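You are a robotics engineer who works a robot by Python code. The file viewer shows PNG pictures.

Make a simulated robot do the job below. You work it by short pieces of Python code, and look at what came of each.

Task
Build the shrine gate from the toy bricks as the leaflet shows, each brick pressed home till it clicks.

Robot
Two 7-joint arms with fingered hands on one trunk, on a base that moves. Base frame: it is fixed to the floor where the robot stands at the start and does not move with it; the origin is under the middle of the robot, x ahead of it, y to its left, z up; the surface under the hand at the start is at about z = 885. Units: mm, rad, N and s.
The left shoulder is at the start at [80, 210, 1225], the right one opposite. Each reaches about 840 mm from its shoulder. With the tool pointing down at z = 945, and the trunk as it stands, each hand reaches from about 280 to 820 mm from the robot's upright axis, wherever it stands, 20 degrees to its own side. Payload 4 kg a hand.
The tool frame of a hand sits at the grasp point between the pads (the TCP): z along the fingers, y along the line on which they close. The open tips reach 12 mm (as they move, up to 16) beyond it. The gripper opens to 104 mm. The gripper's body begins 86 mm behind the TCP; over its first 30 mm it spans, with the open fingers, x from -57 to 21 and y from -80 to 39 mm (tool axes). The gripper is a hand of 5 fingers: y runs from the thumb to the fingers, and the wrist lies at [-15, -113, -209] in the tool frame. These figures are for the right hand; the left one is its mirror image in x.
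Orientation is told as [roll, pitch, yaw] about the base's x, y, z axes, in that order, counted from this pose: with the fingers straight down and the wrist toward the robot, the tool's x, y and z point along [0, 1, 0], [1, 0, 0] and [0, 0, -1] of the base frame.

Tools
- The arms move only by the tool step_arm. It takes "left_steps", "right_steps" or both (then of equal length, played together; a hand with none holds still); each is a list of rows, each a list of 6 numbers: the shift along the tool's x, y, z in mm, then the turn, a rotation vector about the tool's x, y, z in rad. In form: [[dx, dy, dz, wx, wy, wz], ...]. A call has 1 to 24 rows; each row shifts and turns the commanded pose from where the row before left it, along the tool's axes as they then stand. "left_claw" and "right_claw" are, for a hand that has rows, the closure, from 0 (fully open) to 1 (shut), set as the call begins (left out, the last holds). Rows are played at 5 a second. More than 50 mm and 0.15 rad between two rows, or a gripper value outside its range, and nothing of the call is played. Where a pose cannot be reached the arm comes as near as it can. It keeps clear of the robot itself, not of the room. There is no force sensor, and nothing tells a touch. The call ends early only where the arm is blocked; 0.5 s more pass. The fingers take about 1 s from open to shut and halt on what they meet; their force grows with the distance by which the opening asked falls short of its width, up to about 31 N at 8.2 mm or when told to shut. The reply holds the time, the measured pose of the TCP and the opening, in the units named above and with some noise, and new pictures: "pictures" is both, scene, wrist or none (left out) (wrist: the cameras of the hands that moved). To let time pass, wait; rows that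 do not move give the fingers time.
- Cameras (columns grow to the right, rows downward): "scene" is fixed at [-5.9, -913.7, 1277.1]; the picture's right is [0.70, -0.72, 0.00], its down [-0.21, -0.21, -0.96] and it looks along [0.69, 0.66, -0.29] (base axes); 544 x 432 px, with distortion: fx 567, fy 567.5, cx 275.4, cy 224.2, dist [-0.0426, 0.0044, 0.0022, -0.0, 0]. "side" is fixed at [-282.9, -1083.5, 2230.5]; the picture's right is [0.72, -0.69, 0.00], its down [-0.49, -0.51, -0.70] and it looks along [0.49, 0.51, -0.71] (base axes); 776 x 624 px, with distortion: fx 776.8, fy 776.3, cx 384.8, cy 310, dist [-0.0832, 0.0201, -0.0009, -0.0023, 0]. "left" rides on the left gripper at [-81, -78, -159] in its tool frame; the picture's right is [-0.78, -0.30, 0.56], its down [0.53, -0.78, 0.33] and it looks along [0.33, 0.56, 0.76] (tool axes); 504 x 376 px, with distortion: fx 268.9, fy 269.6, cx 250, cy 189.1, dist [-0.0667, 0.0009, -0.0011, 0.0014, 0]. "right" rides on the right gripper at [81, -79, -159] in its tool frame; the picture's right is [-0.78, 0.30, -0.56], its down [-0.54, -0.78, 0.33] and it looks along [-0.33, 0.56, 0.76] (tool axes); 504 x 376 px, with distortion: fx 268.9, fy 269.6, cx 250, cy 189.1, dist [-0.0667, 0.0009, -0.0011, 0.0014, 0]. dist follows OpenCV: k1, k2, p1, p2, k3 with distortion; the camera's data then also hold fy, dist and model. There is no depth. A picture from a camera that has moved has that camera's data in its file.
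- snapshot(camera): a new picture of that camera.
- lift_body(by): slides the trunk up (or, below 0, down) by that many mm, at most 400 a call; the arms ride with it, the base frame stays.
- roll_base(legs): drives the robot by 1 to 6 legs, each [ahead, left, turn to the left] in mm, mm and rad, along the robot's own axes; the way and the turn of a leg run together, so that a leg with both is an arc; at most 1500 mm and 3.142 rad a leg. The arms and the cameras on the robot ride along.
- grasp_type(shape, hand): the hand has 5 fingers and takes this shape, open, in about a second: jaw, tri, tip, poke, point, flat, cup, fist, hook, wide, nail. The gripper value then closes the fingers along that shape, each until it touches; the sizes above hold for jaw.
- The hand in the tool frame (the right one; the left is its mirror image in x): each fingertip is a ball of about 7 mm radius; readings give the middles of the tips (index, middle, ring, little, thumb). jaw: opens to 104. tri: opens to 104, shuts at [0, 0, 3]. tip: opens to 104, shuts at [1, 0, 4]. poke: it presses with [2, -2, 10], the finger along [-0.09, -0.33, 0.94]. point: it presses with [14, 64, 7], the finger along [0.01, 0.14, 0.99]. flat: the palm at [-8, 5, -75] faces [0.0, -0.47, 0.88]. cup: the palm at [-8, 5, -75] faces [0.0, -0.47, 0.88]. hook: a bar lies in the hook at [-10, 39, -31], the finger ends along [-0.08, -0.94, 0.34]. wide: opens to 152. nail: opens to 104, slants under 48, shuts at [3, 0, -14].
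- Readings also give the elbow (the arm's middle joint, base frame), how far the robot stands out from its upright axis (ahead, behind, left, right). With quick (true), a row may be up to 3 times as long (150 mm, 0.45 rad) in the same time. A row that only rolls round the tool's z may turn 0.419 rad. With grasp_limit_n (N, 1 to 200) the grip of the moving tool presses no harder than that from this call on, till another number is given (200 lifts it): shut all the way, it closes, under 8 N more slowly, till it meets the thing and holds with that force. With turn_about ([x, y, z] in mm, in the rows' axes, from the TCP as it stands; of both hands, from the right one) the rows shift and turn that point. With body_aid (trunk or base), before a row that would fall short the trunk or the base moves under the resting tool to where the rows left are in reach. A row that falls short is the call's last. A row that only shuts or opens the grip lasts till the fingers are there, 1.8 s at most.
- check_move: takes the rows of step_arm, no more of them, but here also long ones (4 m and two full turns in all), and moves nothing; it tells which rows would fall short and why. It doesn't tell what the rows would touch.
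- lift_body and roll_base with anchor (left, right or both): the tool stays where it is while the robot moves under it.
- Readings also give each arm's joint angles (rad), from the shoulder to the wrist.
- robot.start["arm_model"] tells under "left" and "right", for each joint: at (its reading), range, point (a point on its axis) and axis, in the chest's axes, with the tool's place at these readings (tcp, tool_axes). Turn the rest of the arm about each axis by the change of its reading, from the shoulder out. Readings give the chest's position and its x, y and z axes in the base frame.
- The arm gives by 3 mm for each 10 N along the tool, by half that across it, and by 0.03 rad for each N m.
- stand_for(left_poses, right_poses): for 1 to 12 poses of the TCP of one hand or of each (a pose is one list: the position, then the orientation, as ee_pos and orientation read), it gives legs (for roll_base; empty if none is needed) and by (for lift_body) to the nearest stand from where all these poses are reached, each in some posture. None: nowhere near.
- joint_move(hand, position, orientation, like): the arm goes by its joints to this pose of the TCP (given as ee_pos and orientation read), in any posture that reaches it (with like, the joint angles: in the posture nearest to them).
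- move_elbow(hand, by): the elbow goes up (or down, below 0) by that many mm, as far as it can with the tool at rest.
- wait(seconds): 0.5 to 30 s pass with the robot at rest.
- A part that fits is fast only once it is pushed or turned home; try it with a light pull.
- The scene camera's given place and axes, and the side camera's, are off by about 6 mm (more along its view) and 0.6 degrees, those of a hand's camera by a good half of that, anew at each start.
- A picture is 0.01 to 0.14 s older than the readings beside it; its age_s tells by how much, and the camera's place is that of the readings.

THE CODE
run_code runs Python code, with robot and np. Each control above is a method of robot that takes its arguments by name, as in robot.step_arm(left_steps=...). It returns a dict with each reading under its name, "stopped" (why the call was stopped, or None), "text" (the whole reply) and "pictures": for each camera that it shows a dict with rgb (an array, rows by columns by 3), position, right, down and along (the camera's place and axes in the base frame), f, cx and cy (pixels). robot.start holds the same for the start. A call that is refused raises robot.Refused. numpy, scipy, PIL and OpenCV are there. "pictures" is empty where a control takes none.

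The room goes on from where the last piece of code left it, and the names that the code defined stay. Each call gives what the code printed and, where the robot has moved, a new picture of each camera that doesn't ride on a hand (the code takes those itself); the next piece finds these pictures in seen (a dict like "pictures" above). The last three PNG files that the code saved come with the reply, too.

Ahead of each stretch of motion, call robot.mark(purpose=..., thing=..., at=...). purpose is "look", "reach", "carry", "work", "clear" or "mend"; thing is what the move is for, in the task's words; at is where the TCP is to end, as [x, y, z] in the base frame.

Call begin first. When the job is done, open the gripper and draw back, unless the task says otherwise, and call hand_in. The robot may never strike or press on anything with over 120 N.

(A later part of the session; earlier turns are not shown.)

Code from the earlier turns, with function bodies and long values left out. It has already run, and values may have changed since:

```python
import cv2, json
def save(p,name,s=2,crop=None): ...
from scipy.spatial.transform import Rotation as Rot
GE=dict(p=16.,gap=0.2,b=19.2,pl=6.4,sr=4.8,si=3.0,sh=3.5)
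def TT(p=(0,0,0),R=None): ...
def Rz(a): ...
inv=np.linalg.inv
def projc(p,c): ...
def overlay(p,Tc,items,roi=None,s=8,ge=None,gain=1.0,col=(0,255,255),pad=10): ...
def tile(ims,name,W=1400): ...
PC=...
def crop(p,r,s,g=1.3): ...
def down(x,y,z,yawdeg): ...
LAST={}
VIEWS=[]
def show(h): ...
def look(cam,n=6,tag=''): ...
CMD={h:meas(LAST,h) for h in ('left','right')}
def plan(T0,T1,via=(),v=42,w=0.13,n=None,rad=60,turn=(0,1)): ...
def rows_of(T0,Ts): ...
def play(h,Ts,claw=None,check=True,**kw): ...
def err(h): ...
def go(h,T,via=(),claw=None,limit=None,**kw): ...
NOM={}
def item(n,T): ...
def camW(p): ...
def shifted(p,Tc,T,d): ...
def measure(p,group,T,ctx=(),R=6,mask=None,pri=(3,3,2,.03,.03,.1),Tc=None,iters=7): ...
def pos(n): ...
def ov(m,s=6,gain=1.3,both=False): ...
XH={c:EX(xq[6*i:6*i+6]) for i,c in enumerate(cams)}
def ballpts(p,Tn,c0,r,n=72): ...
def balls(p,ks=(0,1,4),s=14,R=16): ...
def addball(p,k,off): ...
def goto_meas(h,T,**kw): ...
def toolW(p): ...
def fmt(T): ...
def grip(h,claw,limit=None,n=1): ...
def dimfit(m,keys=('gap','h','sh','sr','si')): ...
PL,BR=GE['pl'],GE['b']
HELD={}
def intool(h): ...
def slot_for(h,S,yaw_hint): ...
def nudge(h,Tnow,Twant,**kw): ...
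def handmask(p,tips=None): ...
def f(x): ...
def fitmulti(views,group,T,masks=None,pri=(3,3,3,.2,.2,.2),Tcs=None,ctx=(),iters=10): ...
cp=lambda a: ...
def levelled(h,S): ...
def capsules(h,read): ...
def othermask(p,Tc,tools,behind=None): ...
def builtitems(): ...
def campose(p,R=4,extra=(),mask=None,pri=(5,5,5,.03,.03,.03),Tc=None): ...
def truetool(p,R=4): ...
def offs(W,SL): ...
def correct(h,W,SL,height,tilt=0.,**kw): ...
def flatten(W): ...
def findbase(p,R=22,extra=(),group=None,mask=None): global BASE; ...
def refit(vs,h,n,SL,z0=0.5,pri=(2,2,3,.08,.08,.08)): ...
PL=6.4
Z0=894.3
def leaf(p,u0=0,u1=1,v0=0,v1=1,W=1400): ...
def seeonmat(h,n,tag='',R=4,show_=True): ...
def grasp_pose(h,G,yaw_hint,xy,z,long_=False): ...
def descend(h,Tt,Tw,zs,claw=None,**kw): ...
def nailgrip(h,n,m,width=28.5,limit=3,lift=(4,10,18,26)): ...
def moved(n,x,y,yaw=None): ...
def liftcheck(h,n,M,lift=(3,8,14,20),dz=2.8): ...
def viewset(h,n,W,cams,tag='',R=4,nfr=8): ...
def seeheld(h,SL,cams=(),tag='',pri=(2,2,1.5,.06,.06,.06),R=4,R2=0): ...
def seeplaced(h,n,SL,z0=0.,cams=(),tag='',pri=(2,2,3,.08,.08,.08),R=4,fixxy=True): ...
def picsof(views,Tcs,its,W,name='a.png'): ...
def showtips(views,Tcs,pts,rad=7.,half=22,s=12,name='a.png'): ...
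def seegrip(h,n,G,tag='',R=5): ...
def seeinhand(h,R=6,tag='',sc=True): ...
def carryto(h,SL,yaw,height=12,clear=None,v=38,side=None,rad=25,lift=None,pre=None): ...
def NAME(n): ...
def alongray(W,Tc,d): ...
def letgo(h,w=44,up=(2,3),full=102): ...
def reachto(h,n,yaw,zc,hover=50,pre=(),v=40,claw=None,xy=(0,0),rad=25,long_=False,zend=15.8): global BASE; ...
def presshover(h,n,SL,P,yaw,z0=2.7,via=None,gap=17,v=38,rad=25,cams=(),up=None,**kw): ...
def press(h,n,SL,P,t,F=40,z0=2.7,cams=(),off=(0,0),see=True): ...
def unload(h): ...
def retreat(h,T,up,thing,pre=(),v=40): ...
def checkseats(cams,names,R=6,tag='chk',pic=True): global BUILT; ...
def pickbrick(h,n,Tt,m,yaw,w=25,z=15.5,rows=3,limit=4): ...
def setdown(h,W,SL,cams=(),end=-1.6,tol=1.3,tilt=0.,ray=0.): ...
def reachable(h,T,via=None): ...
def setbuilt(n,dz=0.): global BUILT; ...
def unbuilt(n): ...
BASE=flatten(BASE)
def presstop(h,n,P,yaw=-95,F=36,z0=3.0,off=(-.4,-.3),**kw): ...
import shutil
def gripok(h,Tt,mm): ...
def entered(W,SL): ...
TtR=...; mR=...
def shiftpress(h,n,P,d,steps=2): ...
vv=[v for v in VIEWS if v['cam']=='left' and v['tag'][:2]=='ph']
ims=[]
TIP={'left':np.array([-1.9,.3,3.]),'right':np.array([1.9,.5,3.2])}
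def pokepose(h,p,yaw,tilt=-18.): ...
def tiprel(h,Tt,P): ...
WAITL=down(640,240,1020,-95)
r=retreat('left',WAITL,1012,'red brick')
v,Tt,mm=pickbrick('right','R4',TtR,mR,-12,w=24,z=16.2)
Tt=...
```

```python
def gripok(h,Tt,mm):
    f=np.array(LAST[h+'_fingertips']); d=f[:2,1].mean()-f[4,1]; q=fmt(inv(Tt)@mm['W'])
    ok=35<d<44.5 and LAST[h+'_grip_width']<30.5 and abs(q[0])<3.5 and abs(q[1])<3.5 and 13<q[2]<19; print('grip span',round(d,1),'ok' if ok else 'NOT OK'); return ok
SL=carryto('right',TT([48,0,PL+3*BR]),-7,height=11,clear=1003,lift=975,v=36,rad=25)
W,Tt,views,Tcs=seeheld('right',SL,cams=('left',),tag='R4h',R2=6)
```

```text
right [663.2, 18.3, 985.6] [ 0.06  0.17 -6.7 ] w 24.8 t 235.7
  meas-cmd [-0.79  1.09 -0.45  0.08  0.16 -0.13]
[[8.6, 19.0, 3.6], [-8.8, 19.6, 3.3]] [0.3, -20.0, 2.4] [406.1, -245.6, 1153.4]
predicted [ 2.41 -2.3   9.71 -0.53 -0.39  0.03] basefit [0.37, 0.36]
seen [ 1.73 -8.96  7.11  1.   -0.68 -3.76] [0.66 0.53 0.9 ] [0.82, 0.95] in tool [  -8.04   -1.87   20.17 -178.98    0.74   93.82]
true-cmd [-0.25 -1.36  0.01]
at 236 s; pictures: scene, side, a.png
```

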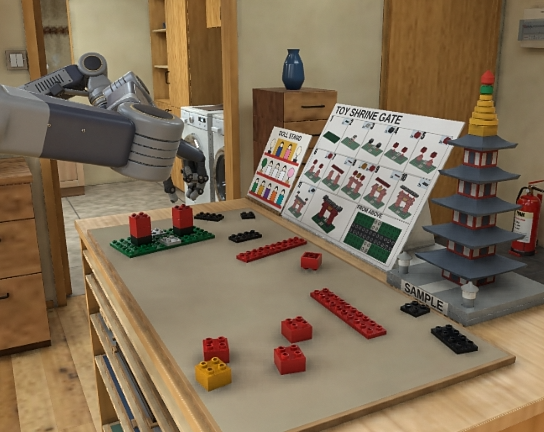

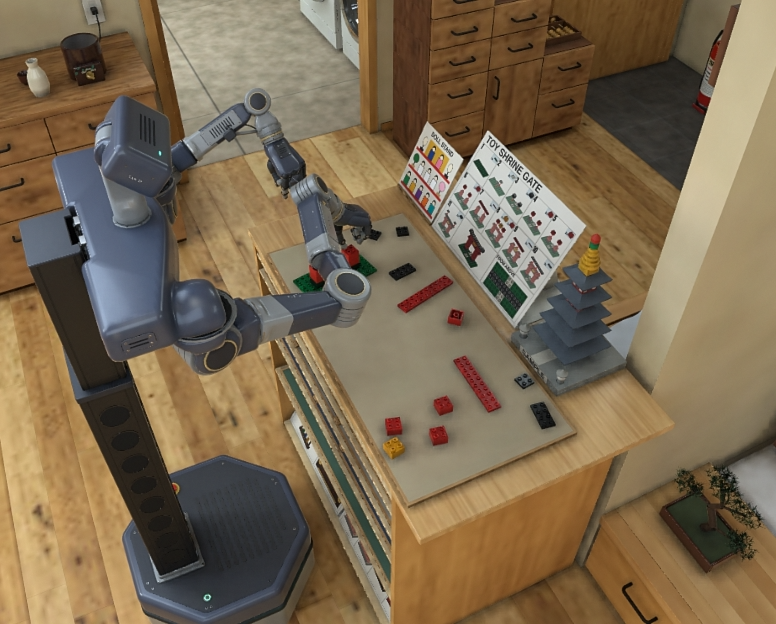

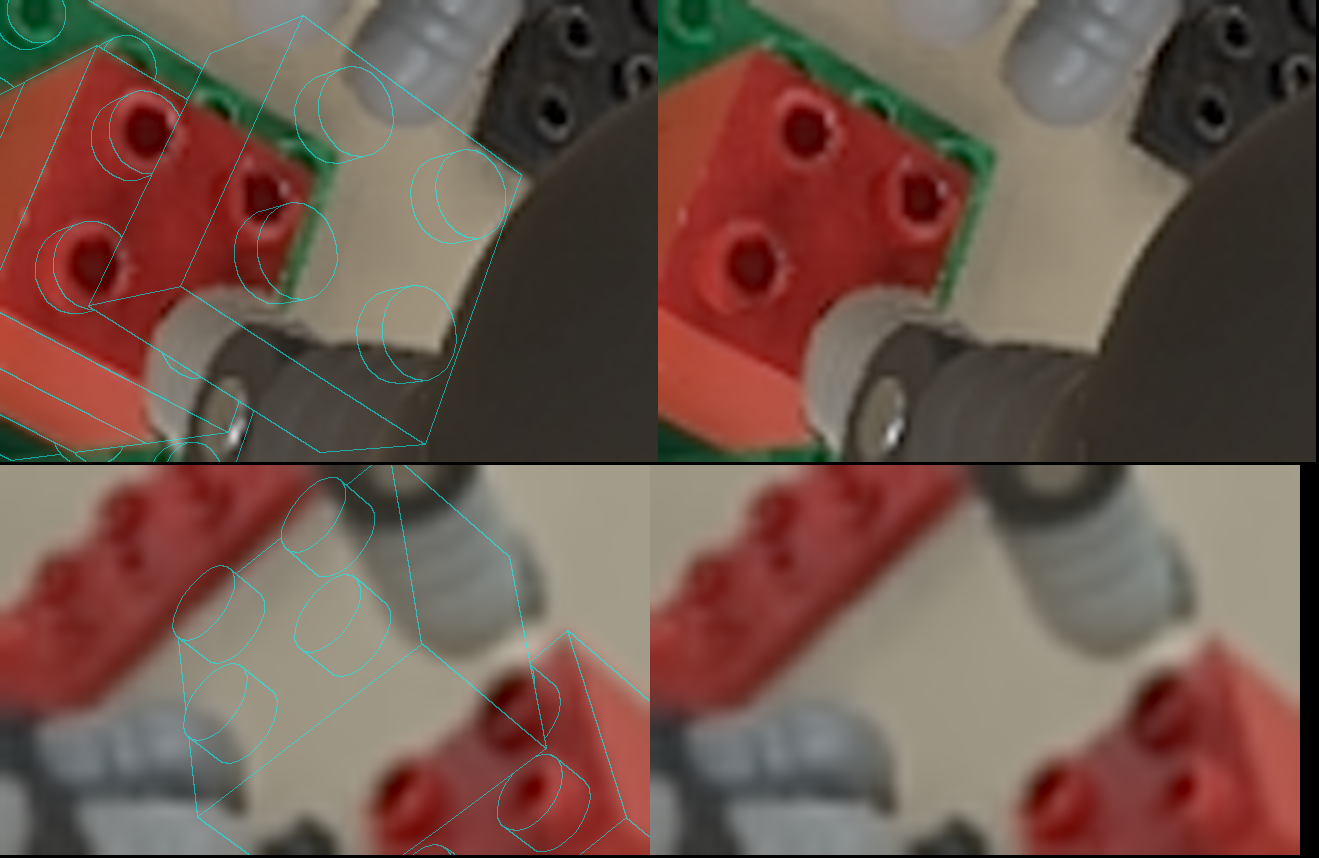

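```python
HELD.pop('right',None)
s=look('scene',12,tag='drop'); sd=look('side',12,tag='drop'); vl=look('left',8,tag='drop')
def ray2z(p,uv,z,Tc=None):
    from scipy.optimize import least_squares
    Tc=camW(p) if Tc is None else Tc
    f=lambda q: projc(p,(inv(Tc)@[q[0],q[1],z,1])[:3])-np.array(uv)
    return least_squares(f,[700,-300]).x
print(ray2z(s,(311.5,261),Z0+13),ray2z(sd,(456,317),Z0+13))
tile([crop(s,[285,238,340,283],12),crop(sd,[436,298,478,338],14),crop(vl,[0,0,504,376],2)],'a.png')
```

```text
[ 714.2214178  -292.45439334] [ 717.10249339 -290.62649932]
at 236 s; pictures: a.png
```

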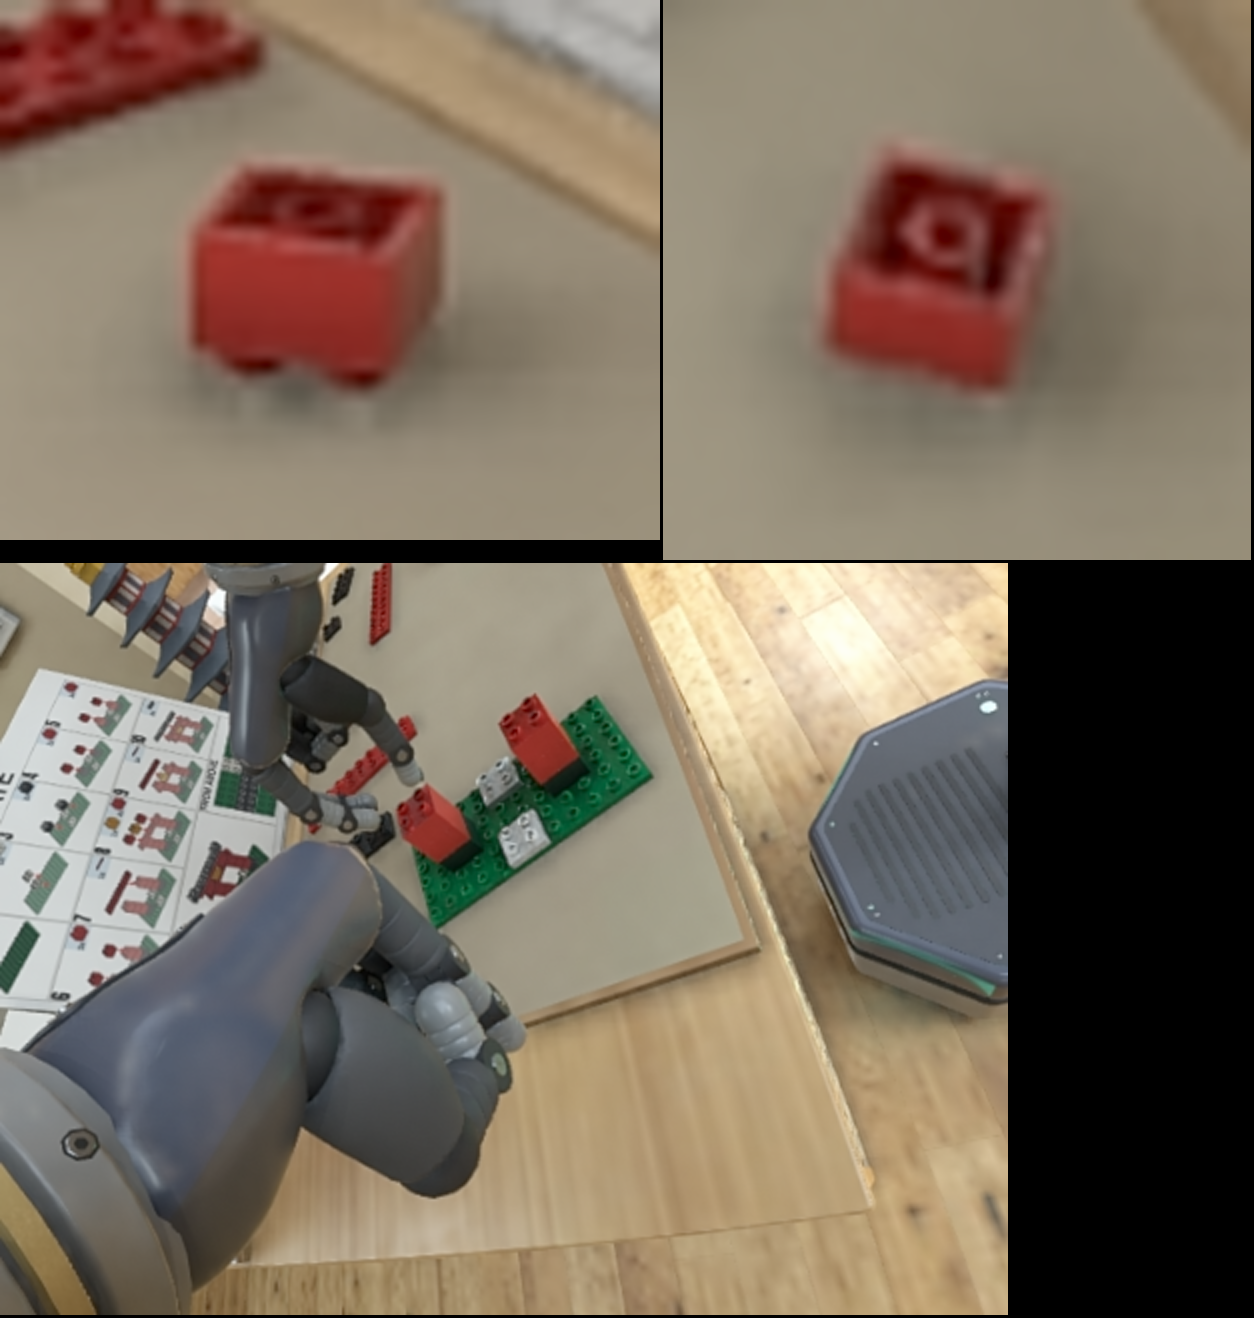

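```python
def Rx(d): return Rot.from_euler('x',d,degrees=True).as_matrix()
def Ry(d): return Rot.from_euler('y',d,degrees=True).as_matrix()
UP=TT([715,-291,Z0+23.6],Rz(np.radians(28))@Rx(180))
ims=[]
for p in (s,sd):
    m=measure(p,[item('R4',np.eye(4))],UP,R=5,pri=(4,4,.05,.002,.002,.15),iters=14); print(fmt(m['W']),m['rms']); ims.append(ov(m,14,both=True))
tile(ims,'a.png')
def tilted(p,yaw,t): return TT(p,down(0,0,0,yaw)[:3,:3]@Ry(t))
print(tilted([0,0,0],28,25)[:3,:3].round(2))
```

```text
[ 738.75 -273.1   918.38 -180.      0.     36.57] 0.658642734264548
[ 729.06 -279.31  918.38 -180.      0.     27.04] 0.6599746381865793
[[-0.43  0.88 -0.2 ]
 [ 0.8   0.47  0.37]
 [ 0.42  0.   -0.91]]
at 236 s; pictures: a.png
```

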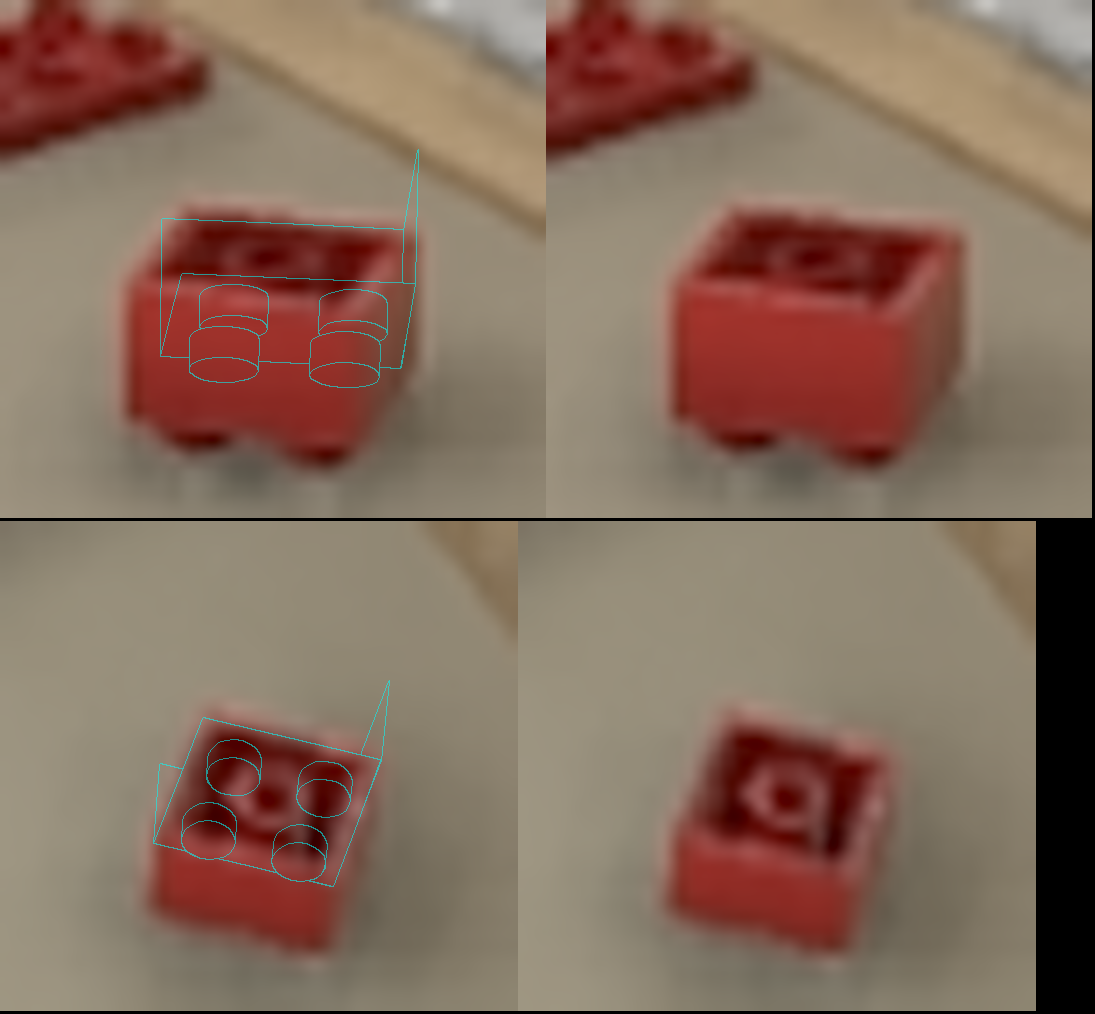

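```python
print(PC['R4'],item('R4',np.eye(4)),GE)
import dis
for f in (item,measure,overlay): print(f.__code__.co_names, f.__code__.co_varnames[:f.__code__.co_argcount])
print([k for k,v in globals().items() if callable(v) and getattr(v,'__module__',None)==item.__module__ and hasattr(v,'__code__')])
```

```text
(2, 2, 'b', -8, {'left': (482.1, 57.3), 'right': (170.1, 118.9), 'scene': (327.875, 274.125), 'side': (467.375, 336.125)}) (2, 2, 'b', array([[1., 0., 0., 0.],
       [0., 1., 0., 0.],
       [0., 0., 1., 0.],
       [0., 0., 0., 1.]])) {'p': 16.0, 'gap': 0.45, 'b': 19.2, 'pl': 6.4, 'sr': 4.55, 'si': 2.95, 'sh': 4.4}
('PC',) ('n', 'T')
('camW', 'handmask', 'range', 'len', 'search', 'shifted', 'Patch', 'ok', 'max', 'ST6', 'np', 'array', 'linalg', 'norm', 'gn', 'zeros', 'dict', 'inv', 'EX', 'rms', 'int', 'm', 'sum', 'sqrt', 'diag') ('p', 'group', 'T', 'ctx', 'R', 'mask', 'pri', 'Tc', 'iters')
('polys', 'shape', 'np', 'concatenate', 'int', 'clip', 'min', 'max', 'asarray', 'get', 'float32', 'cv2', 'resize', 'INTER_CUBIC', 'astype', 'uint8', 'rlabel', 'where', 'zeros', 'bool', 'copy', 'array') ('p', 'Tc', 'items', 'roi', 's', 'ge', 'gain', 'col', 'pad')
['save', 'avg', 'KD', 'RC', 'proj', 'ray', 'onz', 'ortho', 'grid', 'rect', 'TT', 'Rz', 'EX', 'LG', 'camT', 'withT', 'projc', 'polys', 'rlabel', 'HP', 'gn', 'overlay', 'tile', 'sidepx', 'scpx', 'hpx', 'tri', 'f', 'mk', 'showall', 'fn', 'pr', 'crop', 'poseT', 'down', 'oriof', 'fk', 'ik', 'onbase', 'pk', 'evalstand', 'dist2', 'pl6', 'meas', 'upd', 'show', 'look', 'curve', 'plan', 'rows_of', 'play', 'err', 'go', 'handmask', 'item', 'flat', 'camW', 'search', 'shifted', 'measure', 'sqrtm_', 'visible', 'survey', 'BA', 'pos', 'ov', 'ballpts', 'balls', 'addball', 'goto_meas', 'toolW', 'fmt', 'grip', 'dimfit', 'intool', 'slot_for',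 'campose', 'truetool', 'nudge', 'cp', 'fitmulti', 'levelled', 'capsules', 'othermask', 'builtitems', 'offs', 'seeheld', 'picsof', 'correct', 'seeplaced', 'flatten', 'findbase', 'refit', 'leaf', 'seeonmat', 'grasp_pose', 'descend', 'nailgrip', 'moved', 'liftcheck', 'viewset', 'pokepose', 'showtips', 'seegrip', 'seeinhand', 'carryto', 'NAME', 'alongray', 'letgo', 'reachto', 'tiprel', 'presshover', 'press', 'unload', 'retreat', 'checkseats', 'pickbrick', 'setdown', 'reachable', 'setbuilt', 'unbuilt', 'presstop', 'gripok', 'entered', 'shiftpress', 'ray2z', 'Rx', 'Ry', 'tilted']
at 236 s; pictures: none, as the robot has not moved
```

```python
from scipy.optimize import least_squares
from scipy.spatial import ConvexHull
BOX=np.array([[x,y,z,1] for x in(-15.8,15.8) for y in(-15.8,15.8) for z in(0,19.2)])
STUDS=[np.array([[a+4.55*np.cos(t),b+4.55*np.sin(t),z,1] for t in np.linspace(0,6.28,12,endpoint=False) for z in(19.2,23.6)]) for a in(-8,8) for b in(-8,8)]
def sdist(P,uv):
    h=ConvexHull(P); return (uv@h.equations[:,:2].T+h.equations[:,2]).max(1)
def silfit(ps,T0,Tcs=None,masks=None,free=(0,1,5),pri=(20,20,20,1,1,1),name='a.png'):
    Tcs=Tcs or [camW(p) for p in ps]; D=[]
    def pp(p,Tc,T,Q): return np.array([projc(p,q[:3]) for q in (inv(Tc)@T@Q.T).T])
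    for i,(p,Tc) in enumerate(zip(ps,Tcs)):
        P=pp(p,Tc,T0,BOX); sz=np.ptp(P,axis=0).max(); a=(P.min(0)-sz*.3).astype(int); b=(P.max(0)+sz*.3).astype(int)
        im=np.asarray(p.get('f32',p['rgb']),float)[a[1]:b[1],a[0]:b[0]]; red=(im[...,0]-im[...,1])/(im[...,0]+im[...,1]+20)
        lo=np.percentile(red,25); y=np.clip((red-lo)/.26,0,1); ok=np.ones(y.shape,bool) if masks is None or masks[i] is None else ~masks[i][a[1]:b[1],a[0]:b[0]].astype(bool)
        U,V=np.meshgrid(np.arange(a[0],b[0]),np.arange(a[1],b[1])); D.append((np.c_[U[ok],V[ok]],y[ok],a,b,sz))
    def TX(q):
        x=np.zeros(6); x[list(free)]=q; c=(T0@[0,0,9.6,1])[:3]; R=Rot.from_rotvec(x[3:]).as_matrix(); return TT(c+x[:3]+R@(T0[:3,3]-c),R@T0[:3,:3])
    def res(q,w):
        T=TX(q); o=[]
        for p,Tc,(uv,y,a,b,sz) in zip(ps,Tcs,D):
            d=np.min([sdist(pp(p,Tc,T,Q),uv) for Q in [BOX]+STUDS],0); o.append(1/(1+np.exp(np.clip((d-.25)/w,-30,30)))-y)
        return np.concatenate(o+[np.array(q)/np.array(pri)[list(free)]*.1])
    q=np.zeros(len(free))
    for w in(1.5,.45): q=least_squares(res,q,args=(w,),x_scale=np.array([1,1,1,.05,.05,.05])[list(free)],diff_step=None,loss='soft_l1',f_scale=.3).x
    T=TX(q); ims=[]
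    for p,Tc,(uv,y,a,b,sz) in zip(ps,Tcs,D):
        k=int(460/(b-a).max()); im=crop(p,[a[0],a[1],b[0],b[1]],k).copy(); P=(pp(p,Tc,T,BOX)-a+.5)*k
        for i in range(8):
            for j in range(i):
                if bin(i^j).count('1')==1: cv2.line(im,tuple(P[i].astype(int)),tuple(P[j].astype(int)),(0,255,255),1)
        ims.append(im)
    tile(ims,name); return T
for p in(s,sd): print(fmt(silfit([p],UP)))
UP=silfit([s,sd],UP); print(fmt(UP))
psi=fmt(UP)[5]
for yaw in (psi,psi-90):
  for t0,t1 in((25,-55),(-25,50)):
    p0=np.r_[UP[:2,3],Z0+16]; C=CMD['right']; A=tilted(p0,yaw,t0); B=tilted(p0+[0,0,6],yaw,t1)
    Ts=plan(C,A,via=[[C[0,3],C[1,3],1010],p0-A[:3,2]*60],v=100,w=.3)+plan(A,B,w=.2)
    print(round(yaw),t0,t1,len(Ts),robot.check_move(right_steps=rows_of(C,Ts))['text'][:330].split('\n')[0])
```

```text
[ 715.63 -289.42  918.38  180.      0.     28.61]
[ 715.39 -290.06  918.38  180.      0.     28.62]
[ 715.4  -289.76  918.38  180.      0.     28.56]
29 25 -55 15 every row is in reach
29 -25 50 15 right hand would fall short: row 12, 13, 14, 15 (row 12: joint 4 at its end (1 is at the shoulder); short by 1.0 mm and 0.07 rad; no clear posture reaches the last pose from here; it does with the base 100.0 mm ahead and 0.0 to the left and the trunk moved by -150.0; it does with the tool turned by [-0.209, -0.384, -0.279] rad a
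-61 25 -55 15 right hand would fall short: row 12, 13, 14, 15 (row 12: joint 4 at its end (1 is at the shoulder); short by 2.0 mm and 0.227 rad; no clear posture reaches the last pose from here; it does with the base 200.0 mm ahead and 0.0 to the left; with body_aid the robot looks for a place from which the rows are in reach)
-61 -25 50 15 right hand would fall short: row 5, 6, 7 (row 5: joint 4 at its end (1 is at the shoulder); short by 25.0 mm and 0.07 rad; another posture of the arm reaches the last pose; with body_aid the robot looks for a place from which the rows are in reach)
at 236 s; pictures: scene, side, a.png
```

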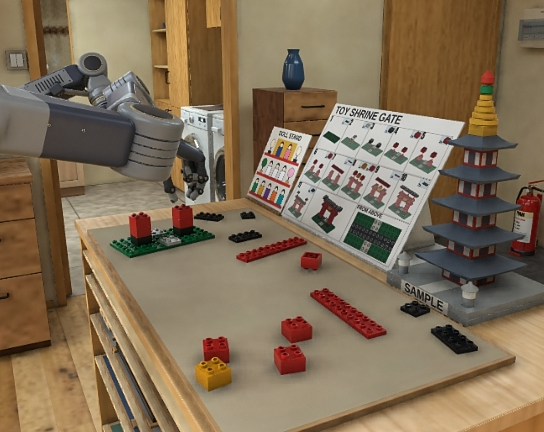

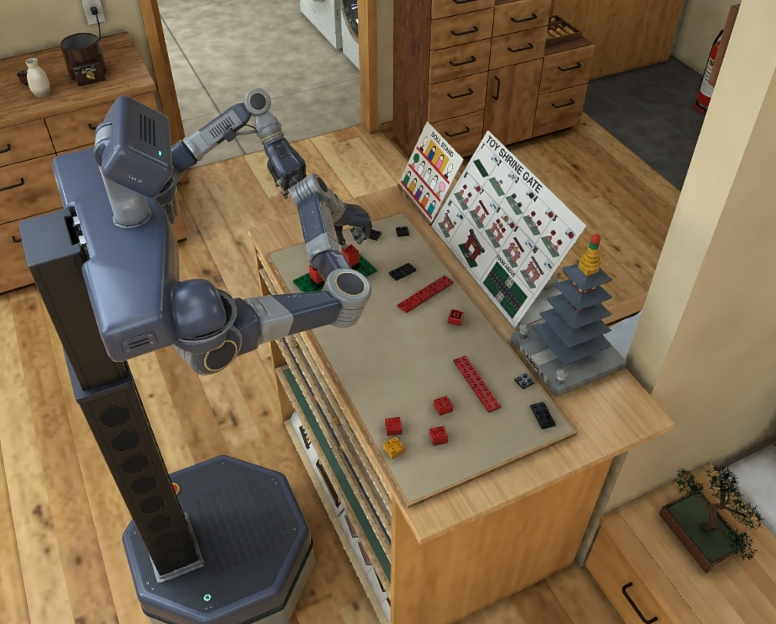

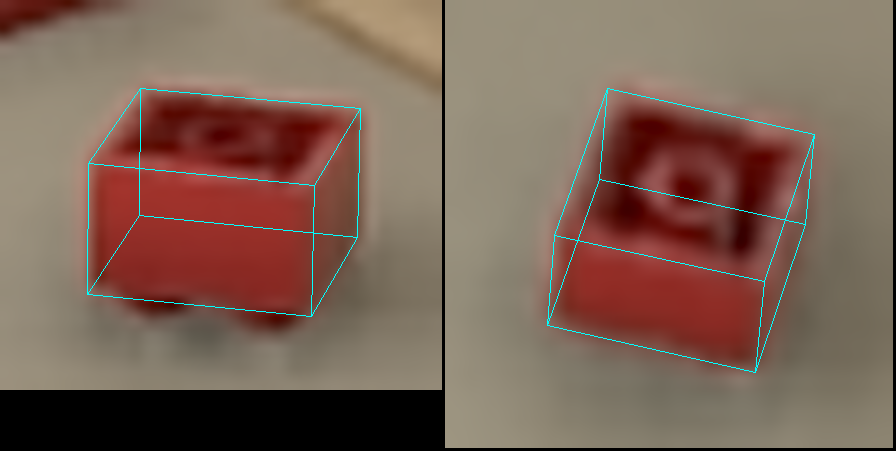

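```python
PINCH=np.array([0,-.4,3.5])
def tiltgrip(c,yaw,t,back=0.):
    T=tilted([0,0,0],yaw,t); return TT(np.array(c)-T[:3,:3]@(PINCH+[0,0,back]),T[:3,:3])
c0=np.r_[UP[:2,3],Z0+13.6]; A=tiltgrip(c0,psi,30,38); A[:3,3]-=[-.3,1,1]; C=CMD['right']
robot.mark(purpose='mend',thing='dropped red brick, to be turned studs up',at=[float(x) for x in tiltgrip(c0,psi,30)[:3,3]])
r=go('right',A,via=[[C[0,3],C[1,3]-10,1005],A[:3,3]-A[:3,2]*25],claw=1-46/102,rad=25,v=38,turn=(.12,.95)); print(r['right_elbow'],r['right_fingertips'])
v=look('right',tag='up'); Tt=toolW(v); hm=handmask(v)
U2=silfit([v],UP,masks=[hm],free=(0,1,5)); print(fmt(U2),'true-cmd',(Tt[:3,3]-CMD['right'][:3,3]).round(2)); save(v,'b.png')
```

```text
right hand would fall short: row 10, 11 (row 10: joint 4 at its end (1 is at the shoulder); short by 11.0 mm and 0.035 rad; no clear posture reaches the last pose from here; it does with the base 100.0 mm ahead and 0.0 to the left; it does with the tool turned by [-0.175, -0.454, -0.192] rad about the base axes; with body_aid the robot looks for a place from which the rows are in reach)
right fing
Traceback (most recent call last):
  File "code128", line 6, in <module>
    r=go('right',A,via=[[C[0,3],C[1,3]-10,1005],A[:3,3]-A[:3,2]*25],claw=1-46/102,rad=25,v=38,turn=(.12,.95)); print(r['right_elbow'],r['right_fingertips'])
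  File "code13", line 41, in go
    r=play(h,plan(CMD[h],T,via,**kw),claw,**ex); show(h); print('  meas-cmd',err(h)); return r
  File "code13", line 31, in play
    if 'every row is in reach' not in t: print(t[:400]); raise RuntimeError('not in reach')
                                                         ^^^^^^^^^^^^^^^^^^^^^^^^^^^^^^^^^^
RuntimeError: not in reach
at 236 s; pictures: scene, side
```

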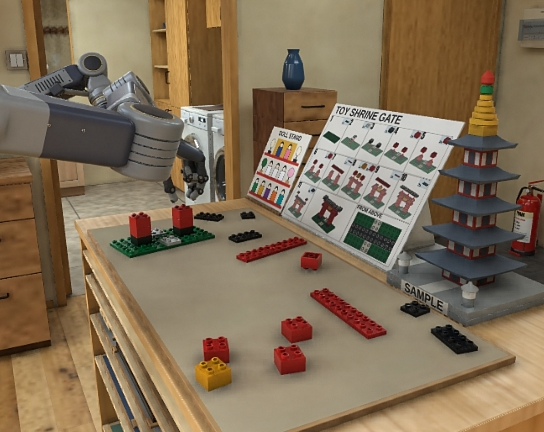

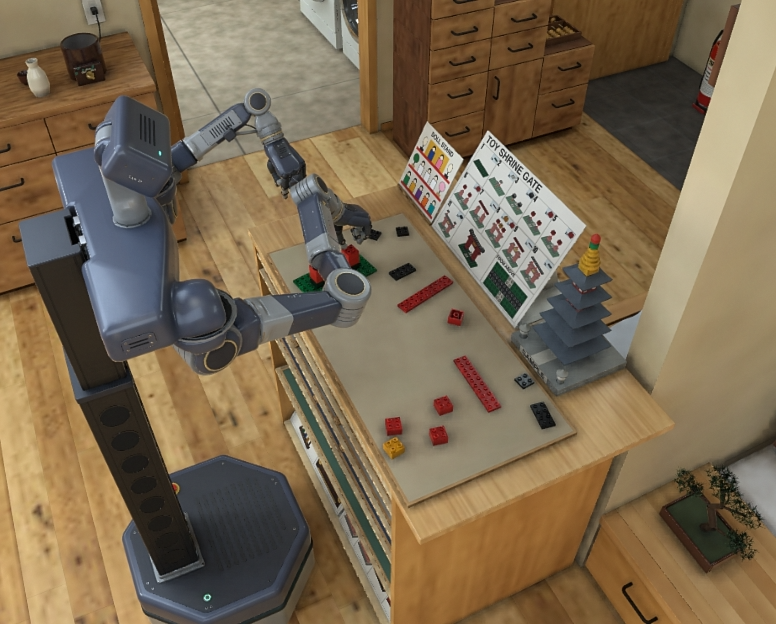

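```python
C=CMD['right']
for t0 in (31,29,27,25):
    G_=tiltgrip(c0,psi,t0); A=TT(G_[:3,3]+[0,0,36],G_[:3,:3]); G2_=TT(G_[:3,3]+[2,-2,-2],G_[:3,:3])
    Ts=plan(C,A,via=[[C[0,3],C[1,3]-10,1005],A[:3,3]+[-4,20,25]],rad=25,v=38,turn=(.12,.95))+plan(A,G2_,v=15)
    print(t0,len(Ts),robot.check_move(right_steps=rows_of(C,Ts))['text'][:200].split('\n')[0])
```

```text
31 15 right hand would fall short: row 10, 11, 13, 15 (row 10: joint 4 at its end (1 is at the shoulder); short by 9.0 mm and 0.017 rad; no clear posture reaches the last pose from here; it does with the ba
29 15 right hand would fall short: row 10, 11, 13, 15 (row 10: joint 4 at its end (1 is at the shoulder); short by 3.0 mm and 0.0 rad; no clear posture reaches the last pose from here; it does with the base
27 15 right hand would fall short: row 12, 14 (row 12: joint 4 at its end (1 is at the shoulder); short by 7.0 mm and 0.0 rad; the last pose is in reach with the trunk moved by -100.0 mm; with body_aid the 
25 15 right hand would fall short: row 14 (row 14: joint 4 at its end (1 is at the shoulder); short by 13.0 mm and 0.0 rad; the last pose is in reach with the trunk moved by -50.0 mm; with body_aid the robo
at 236 s; pictures: scene, side
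```

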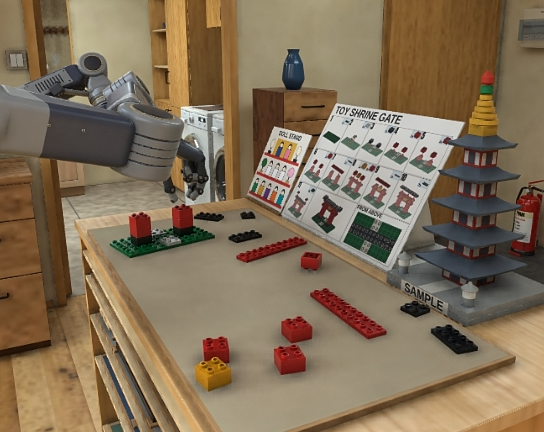

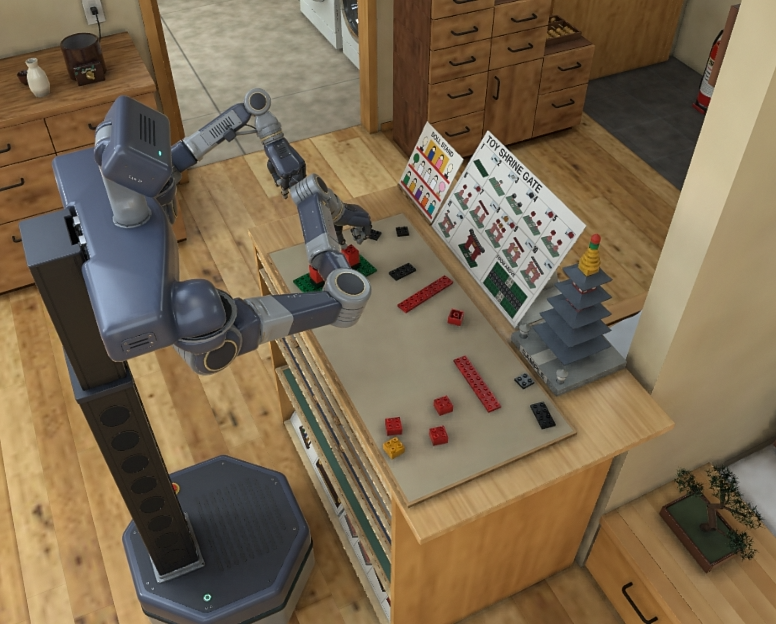

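```python
C=CMD['right']; t0=30
G_=tiltgrip(c0,psi-90,t0); A=tiltgrip(c0,psi-90,t0,38)
for yaw1 in (-30,-15,0):
    c1=np.array([690,-290,Z0+17.]); B=tiltgrip(c1,yaw1,-53)
    Ts=plan(C,A,via=[[C[0,3],C[1,3]-10,1005],A[:3,3]-A[:3,2]*25],rad=25,v=120,w=.4,turn=(.12,.95))+[G_]+plan(G_,B,via=[G_[:3,3]+[0,0,18],B[:3,3]+[0,0,16]],w=.25,rad=10)
    print(yaw1,len(Ts),robot.check_move(right_steps=rows_of(C,Ts))['text'][:500])
```

```text
-30 15 every row is in reach
right fingertips at the last pose, as now bent (base frame): [[708.0, -295.0, 906.0], [703.0, -304.0, 919.0], [699.0, -258.0, 968.0], [697.0, -259.0, 980.0], [672.0, -279.0, 913.0]]
-15 16 every row is in reach
right fingertips at the last pose, as now bent (base frame): [[709.0, -290.0, 906.0], [706.0, -300.0, 919.0], [691.0, -256.0, 968.0], [689.0, -258.0, 980.0], [670.0, -284.0, 913.0]]
0 16 every row is in reach
right fingertips at the last pose, as now bent (base frame): [[708.0, -285.0, 906.0], [708.0, -295.0, 919.0], [682.0, -257.0, 968.0], [681.0, -258.0, 980.0], [669.0, -289.0, 912.0]]
at 236 s; pictures: scene, side
```

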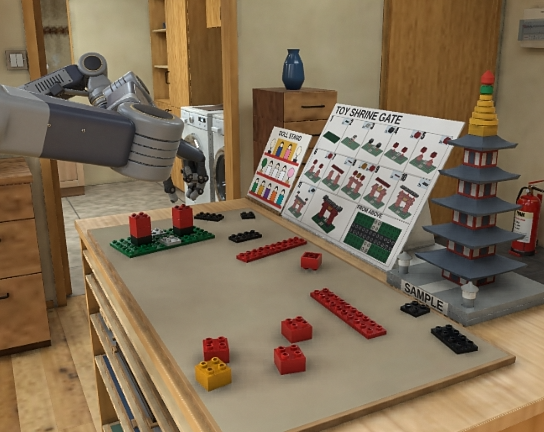

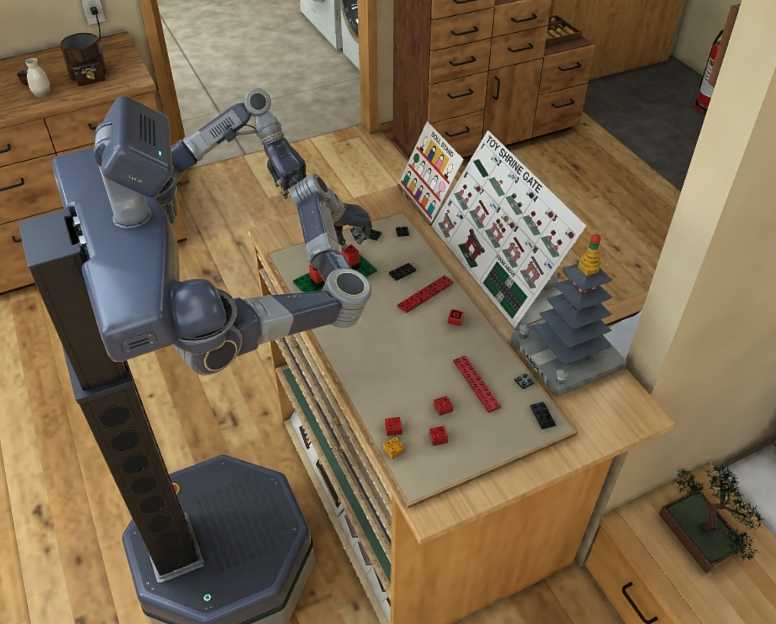

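```python
A[:3,3]-=[-.3,1,1]
robot.mark(purpose='mend',thing='dropped red brick, to be turned studs up',at=[float(x) for x in G_[:3,3]])
r=go('right',A,via=[[C[0,3],C[1,3]-10,1005],A[:3,3]-A[:3,2]*25],claw=1-46/102,rad=25,v=38,turn=(.12,.95)); print(r['right_elbow'],r['right_fingertips'])
v=look('right',tag='up'); Tt=toolW(v); hm=handmask(v)
U2=silfit([v],UP,masks=[hm],free=(0,1,5)); print(fmt(U2),'true-cmd',(Tt[:3,3]-CMD['right'][:3,3]).round(2)); save(v,'b.png')
```

```text
right [696.1, -298.7, 943.6] [ 30.14  -0.11 -61.19] w 46.4 t 238.5
  meas-cmd [-1.56  2.33  0.28 -0.03 -0.18  0.25]
[280.7, -406.4, 1064.0] [[7.8, 29.4, 4.2], [-9.0, 31.1, 3.2], [-25.0, -6.6, -55.4], [-36.0, -8.0, -62.6], [-0.5, -31.0, 3.0]]
[ 715.6  -290.45  918.38  180.      0.     26.89] true-cmd [-1.43  0.32  2.16]
at 239 s; pictures: scene, side, a.png, b.png
```

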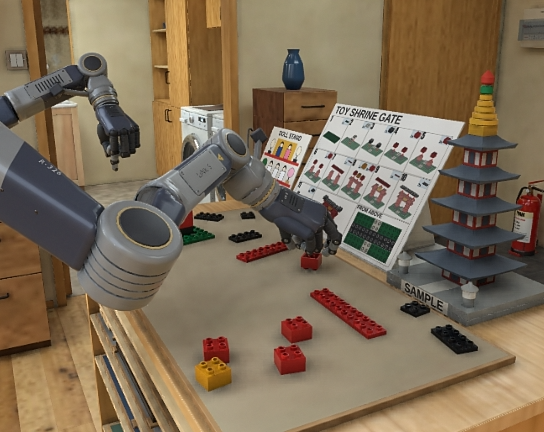

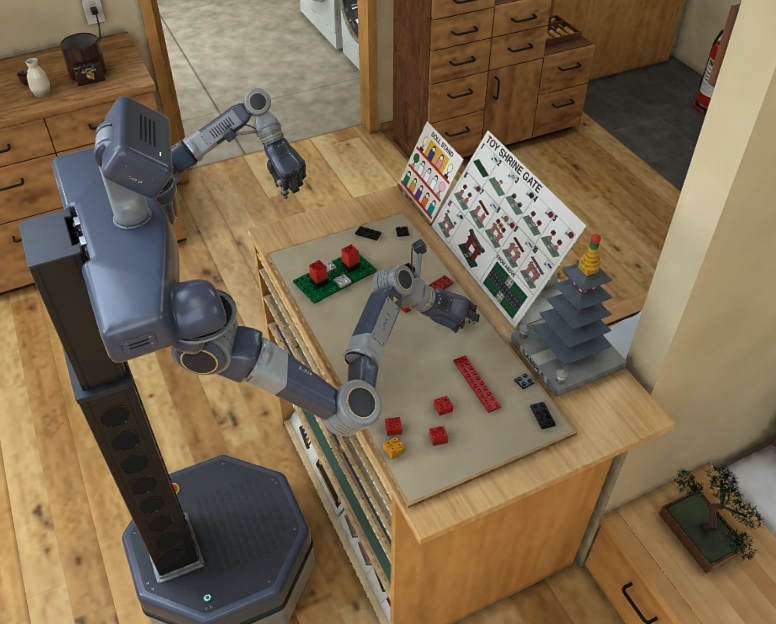

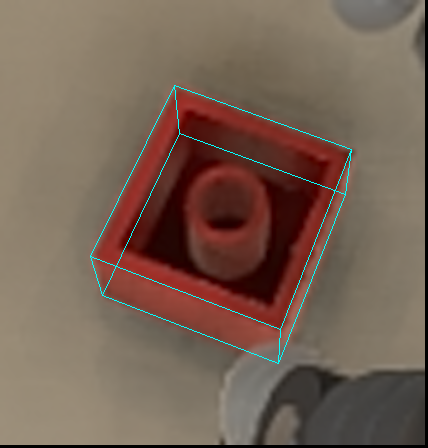

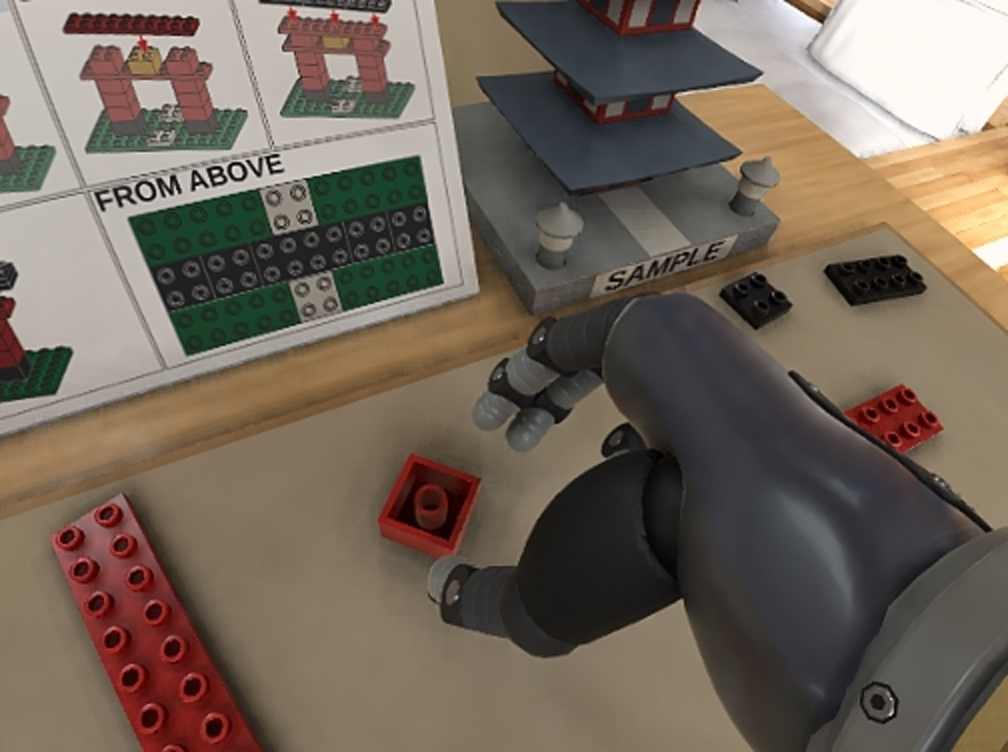

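```python
psi=27.3; c0=np.r_[U2[:2,3],Z0+13.6]; Gw=tiltgrip(c0,psi-90,30); C=CMD['right']
Tn=TT(C[:3,3]+Gw[:3,3]-Tt[:3,3],Gw[:3,:3]@Tt[:3,:3].T@C[:3,:3])
r=play('right',[TT(Tn[:3,3]-Tn[:3,2]*z,Tn[:3,:3]) for z in (28,14,4,0)]); show('right'); print(err('right'))
r=grip('right',1-22/102,8,n=3)
v=look('right',tag='upgrip'); Tt=toolW(v); hm=handmask(v); s=look('scene',10)
U3=silfit([v],U2,masks=[hm],free=(0,1,5)); print(fmt(U3),fmt(inv(Tt)@U3@TT([0,0,9.6])))
c=projc(s,(inv(camW(s))@U3)[:3,3]).astype(int)
tile([crop(v,[170,170,330,310],5),crop(s,[c[0]-40,c[1]-45,c[0]+40,c[1]+25],7)],'b.png')
```

```text
right [713.8, -292.1, 911.5] [ 29.97  -0.23 -62.85] w 46.5 t 239.8
[-1.86 -0.17  2.25 -0.29 -0.24  0.04]
right [715.3, -290.4, 912.4] [ 30.08  -0.23 -62.8 ] w 30.3 t 241.2
  tips [[7.7, 22.0, 4.1], [-9.2, 23.7, 3.9]] [0.5, -20.5, 1.4] err [-0.36  1.53  3.15 -0.24 -0.35  0.1 ]
[ 716.76 -291.33  918.38  180.      0.     28.7 ] [ -0.47   1.46   4.1    1.09 -30.    -1.48]
at 241 s; pictures: scene, side, a.png, b.png
```

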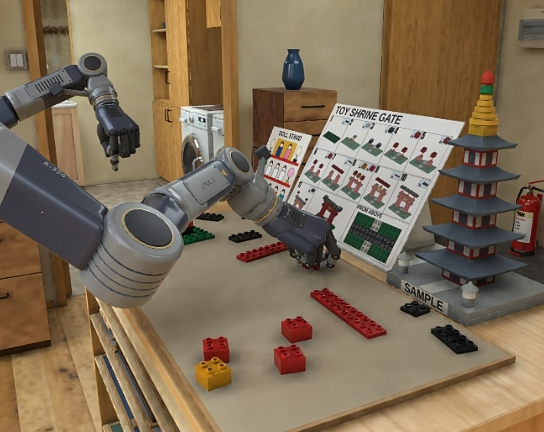

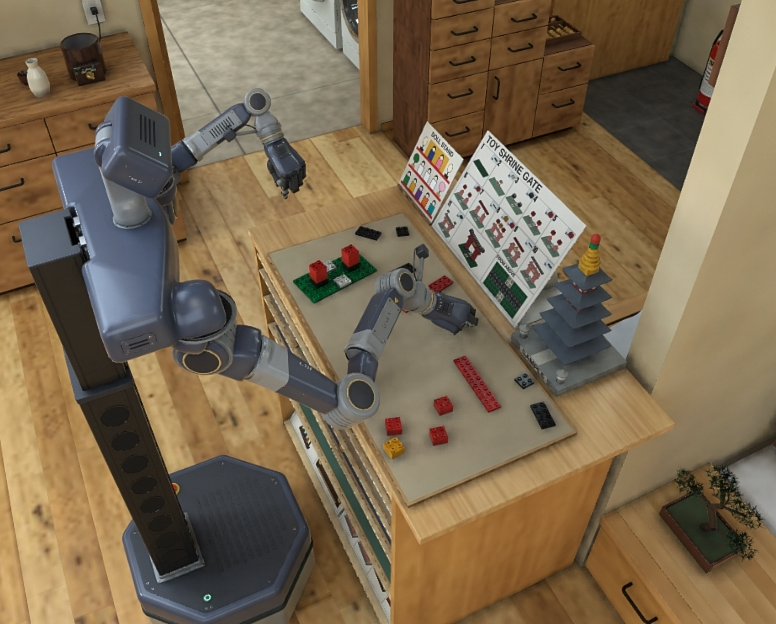

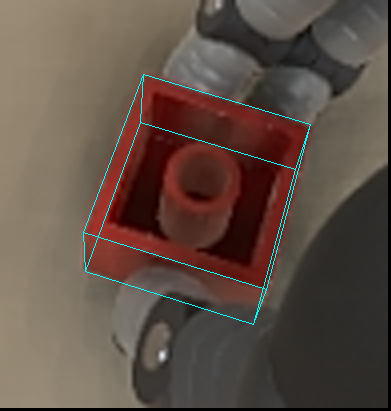

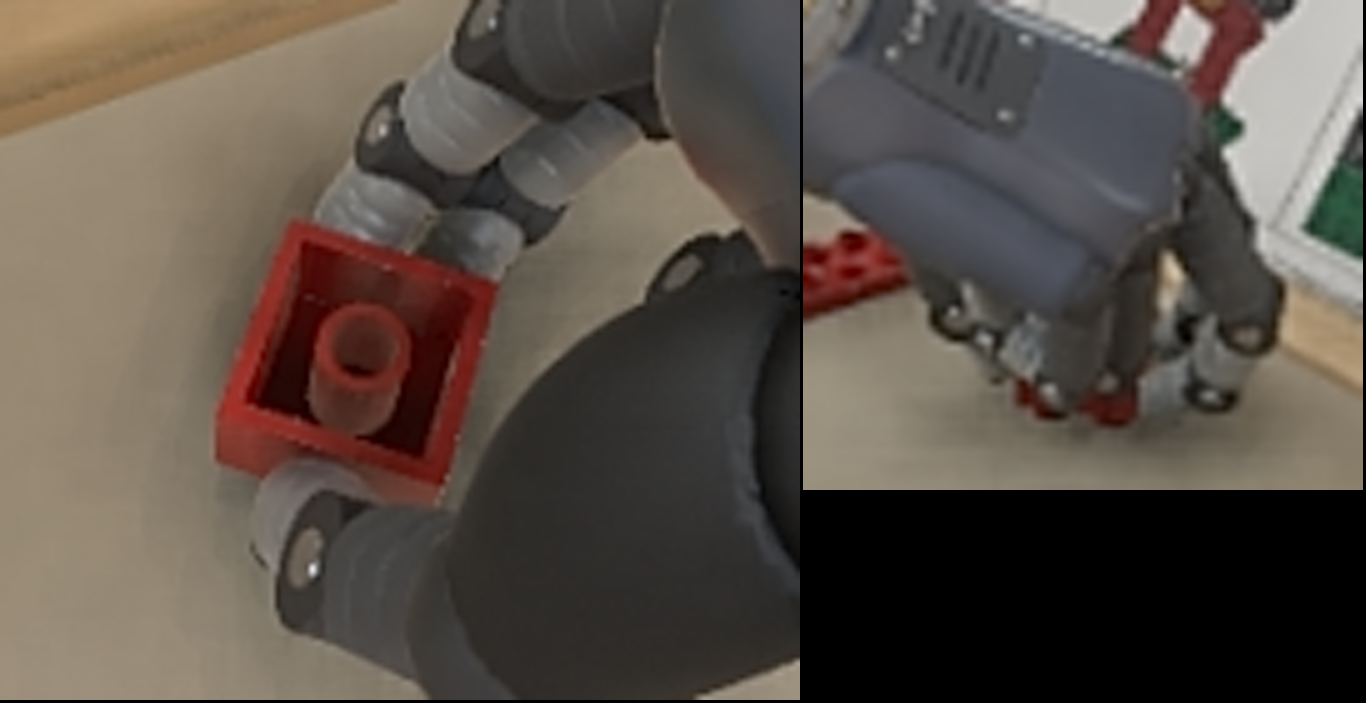

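```python
HB=inv(Tt)@U3; cb=(HB@[0,0,9.6,1])[:3]; bias=Tt[:3,3]-CMD['right'][:3,3]; bias[2]=1.5
def brickat(c,R): return TT(np.array(c)-R@cb-bias,R)
C=CMD['right']; R1_=tilted([0,0,0],-15,-53)[:3,:3]; c1=np.array([688,-290,Z0+23.]); B=brickat(c1,R1_)
robot.mark(purpose='mend',thing='dropped red brick, rolled onto its side',at=[float(x) for x in B[:3,3]-[0,0,6]])
Ts=[TT(C[:3,3]+[0,0,z],C[:3,:3]) for z in (3,9)]; C2=Ts[-1]
Ts+=plan(C2,B,via=[C2[:3,3]+[0,0,10],B[:3,3]+[0,0,9]],w=.11,rad=8)
r=play('right',Ts); show('right'); print(r['right_elbow'],r['right_fingertips'],err('right'))
v=look('right',tag='roll'); Tt=toolW(v); hm=handmask(v); s=look('scene',10)
U4=silfit([v,s],Tt@HB,masks=[hm,None],free=(0,1,2,3,4,5),pri=(.3,.3,.3,.02,.02,.02)); print(fmt(U4),fmt(inv(Tt)@U4@TT([0,0,9.6])),U4[:3,2].round(2),(U4@BOX.T)[2].min()-Z0)
c=projc(s,(inv(camW(s))@U4)[:3,3]).astype(int)
tile([crop(v,[170,170,330,310],5),crop(s,[c[0]-60,c[1]-55,c[0]+30,c[1]+25],6)],'b.png')
```

```text
right [687.8, -287.8, 919.5] [-52.94   0.11 -15.01] w 28.5 t 245.9
[394.2, -292.0, 1142.9] [[8.9, 21.6, 4.0], [-9.0, 22.2, 4.4], [-25.0, -4.9, -66.2], [-37.5, -5.0, -70.3], [0.0, -21.1, 3.6]] [-0.75 -0.46  1.12  0.09  0.1  -0.01]
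[ 690.79 -280.28  918.48 -167.81   82.32   85.93] [ -0.74   1.09   5.23   2.07 -29.37  -1.51] [-0.28 -0.95 -0.13] 5.084530661311192
at 246 s; pictures: scene, side, a.png, b.png
```

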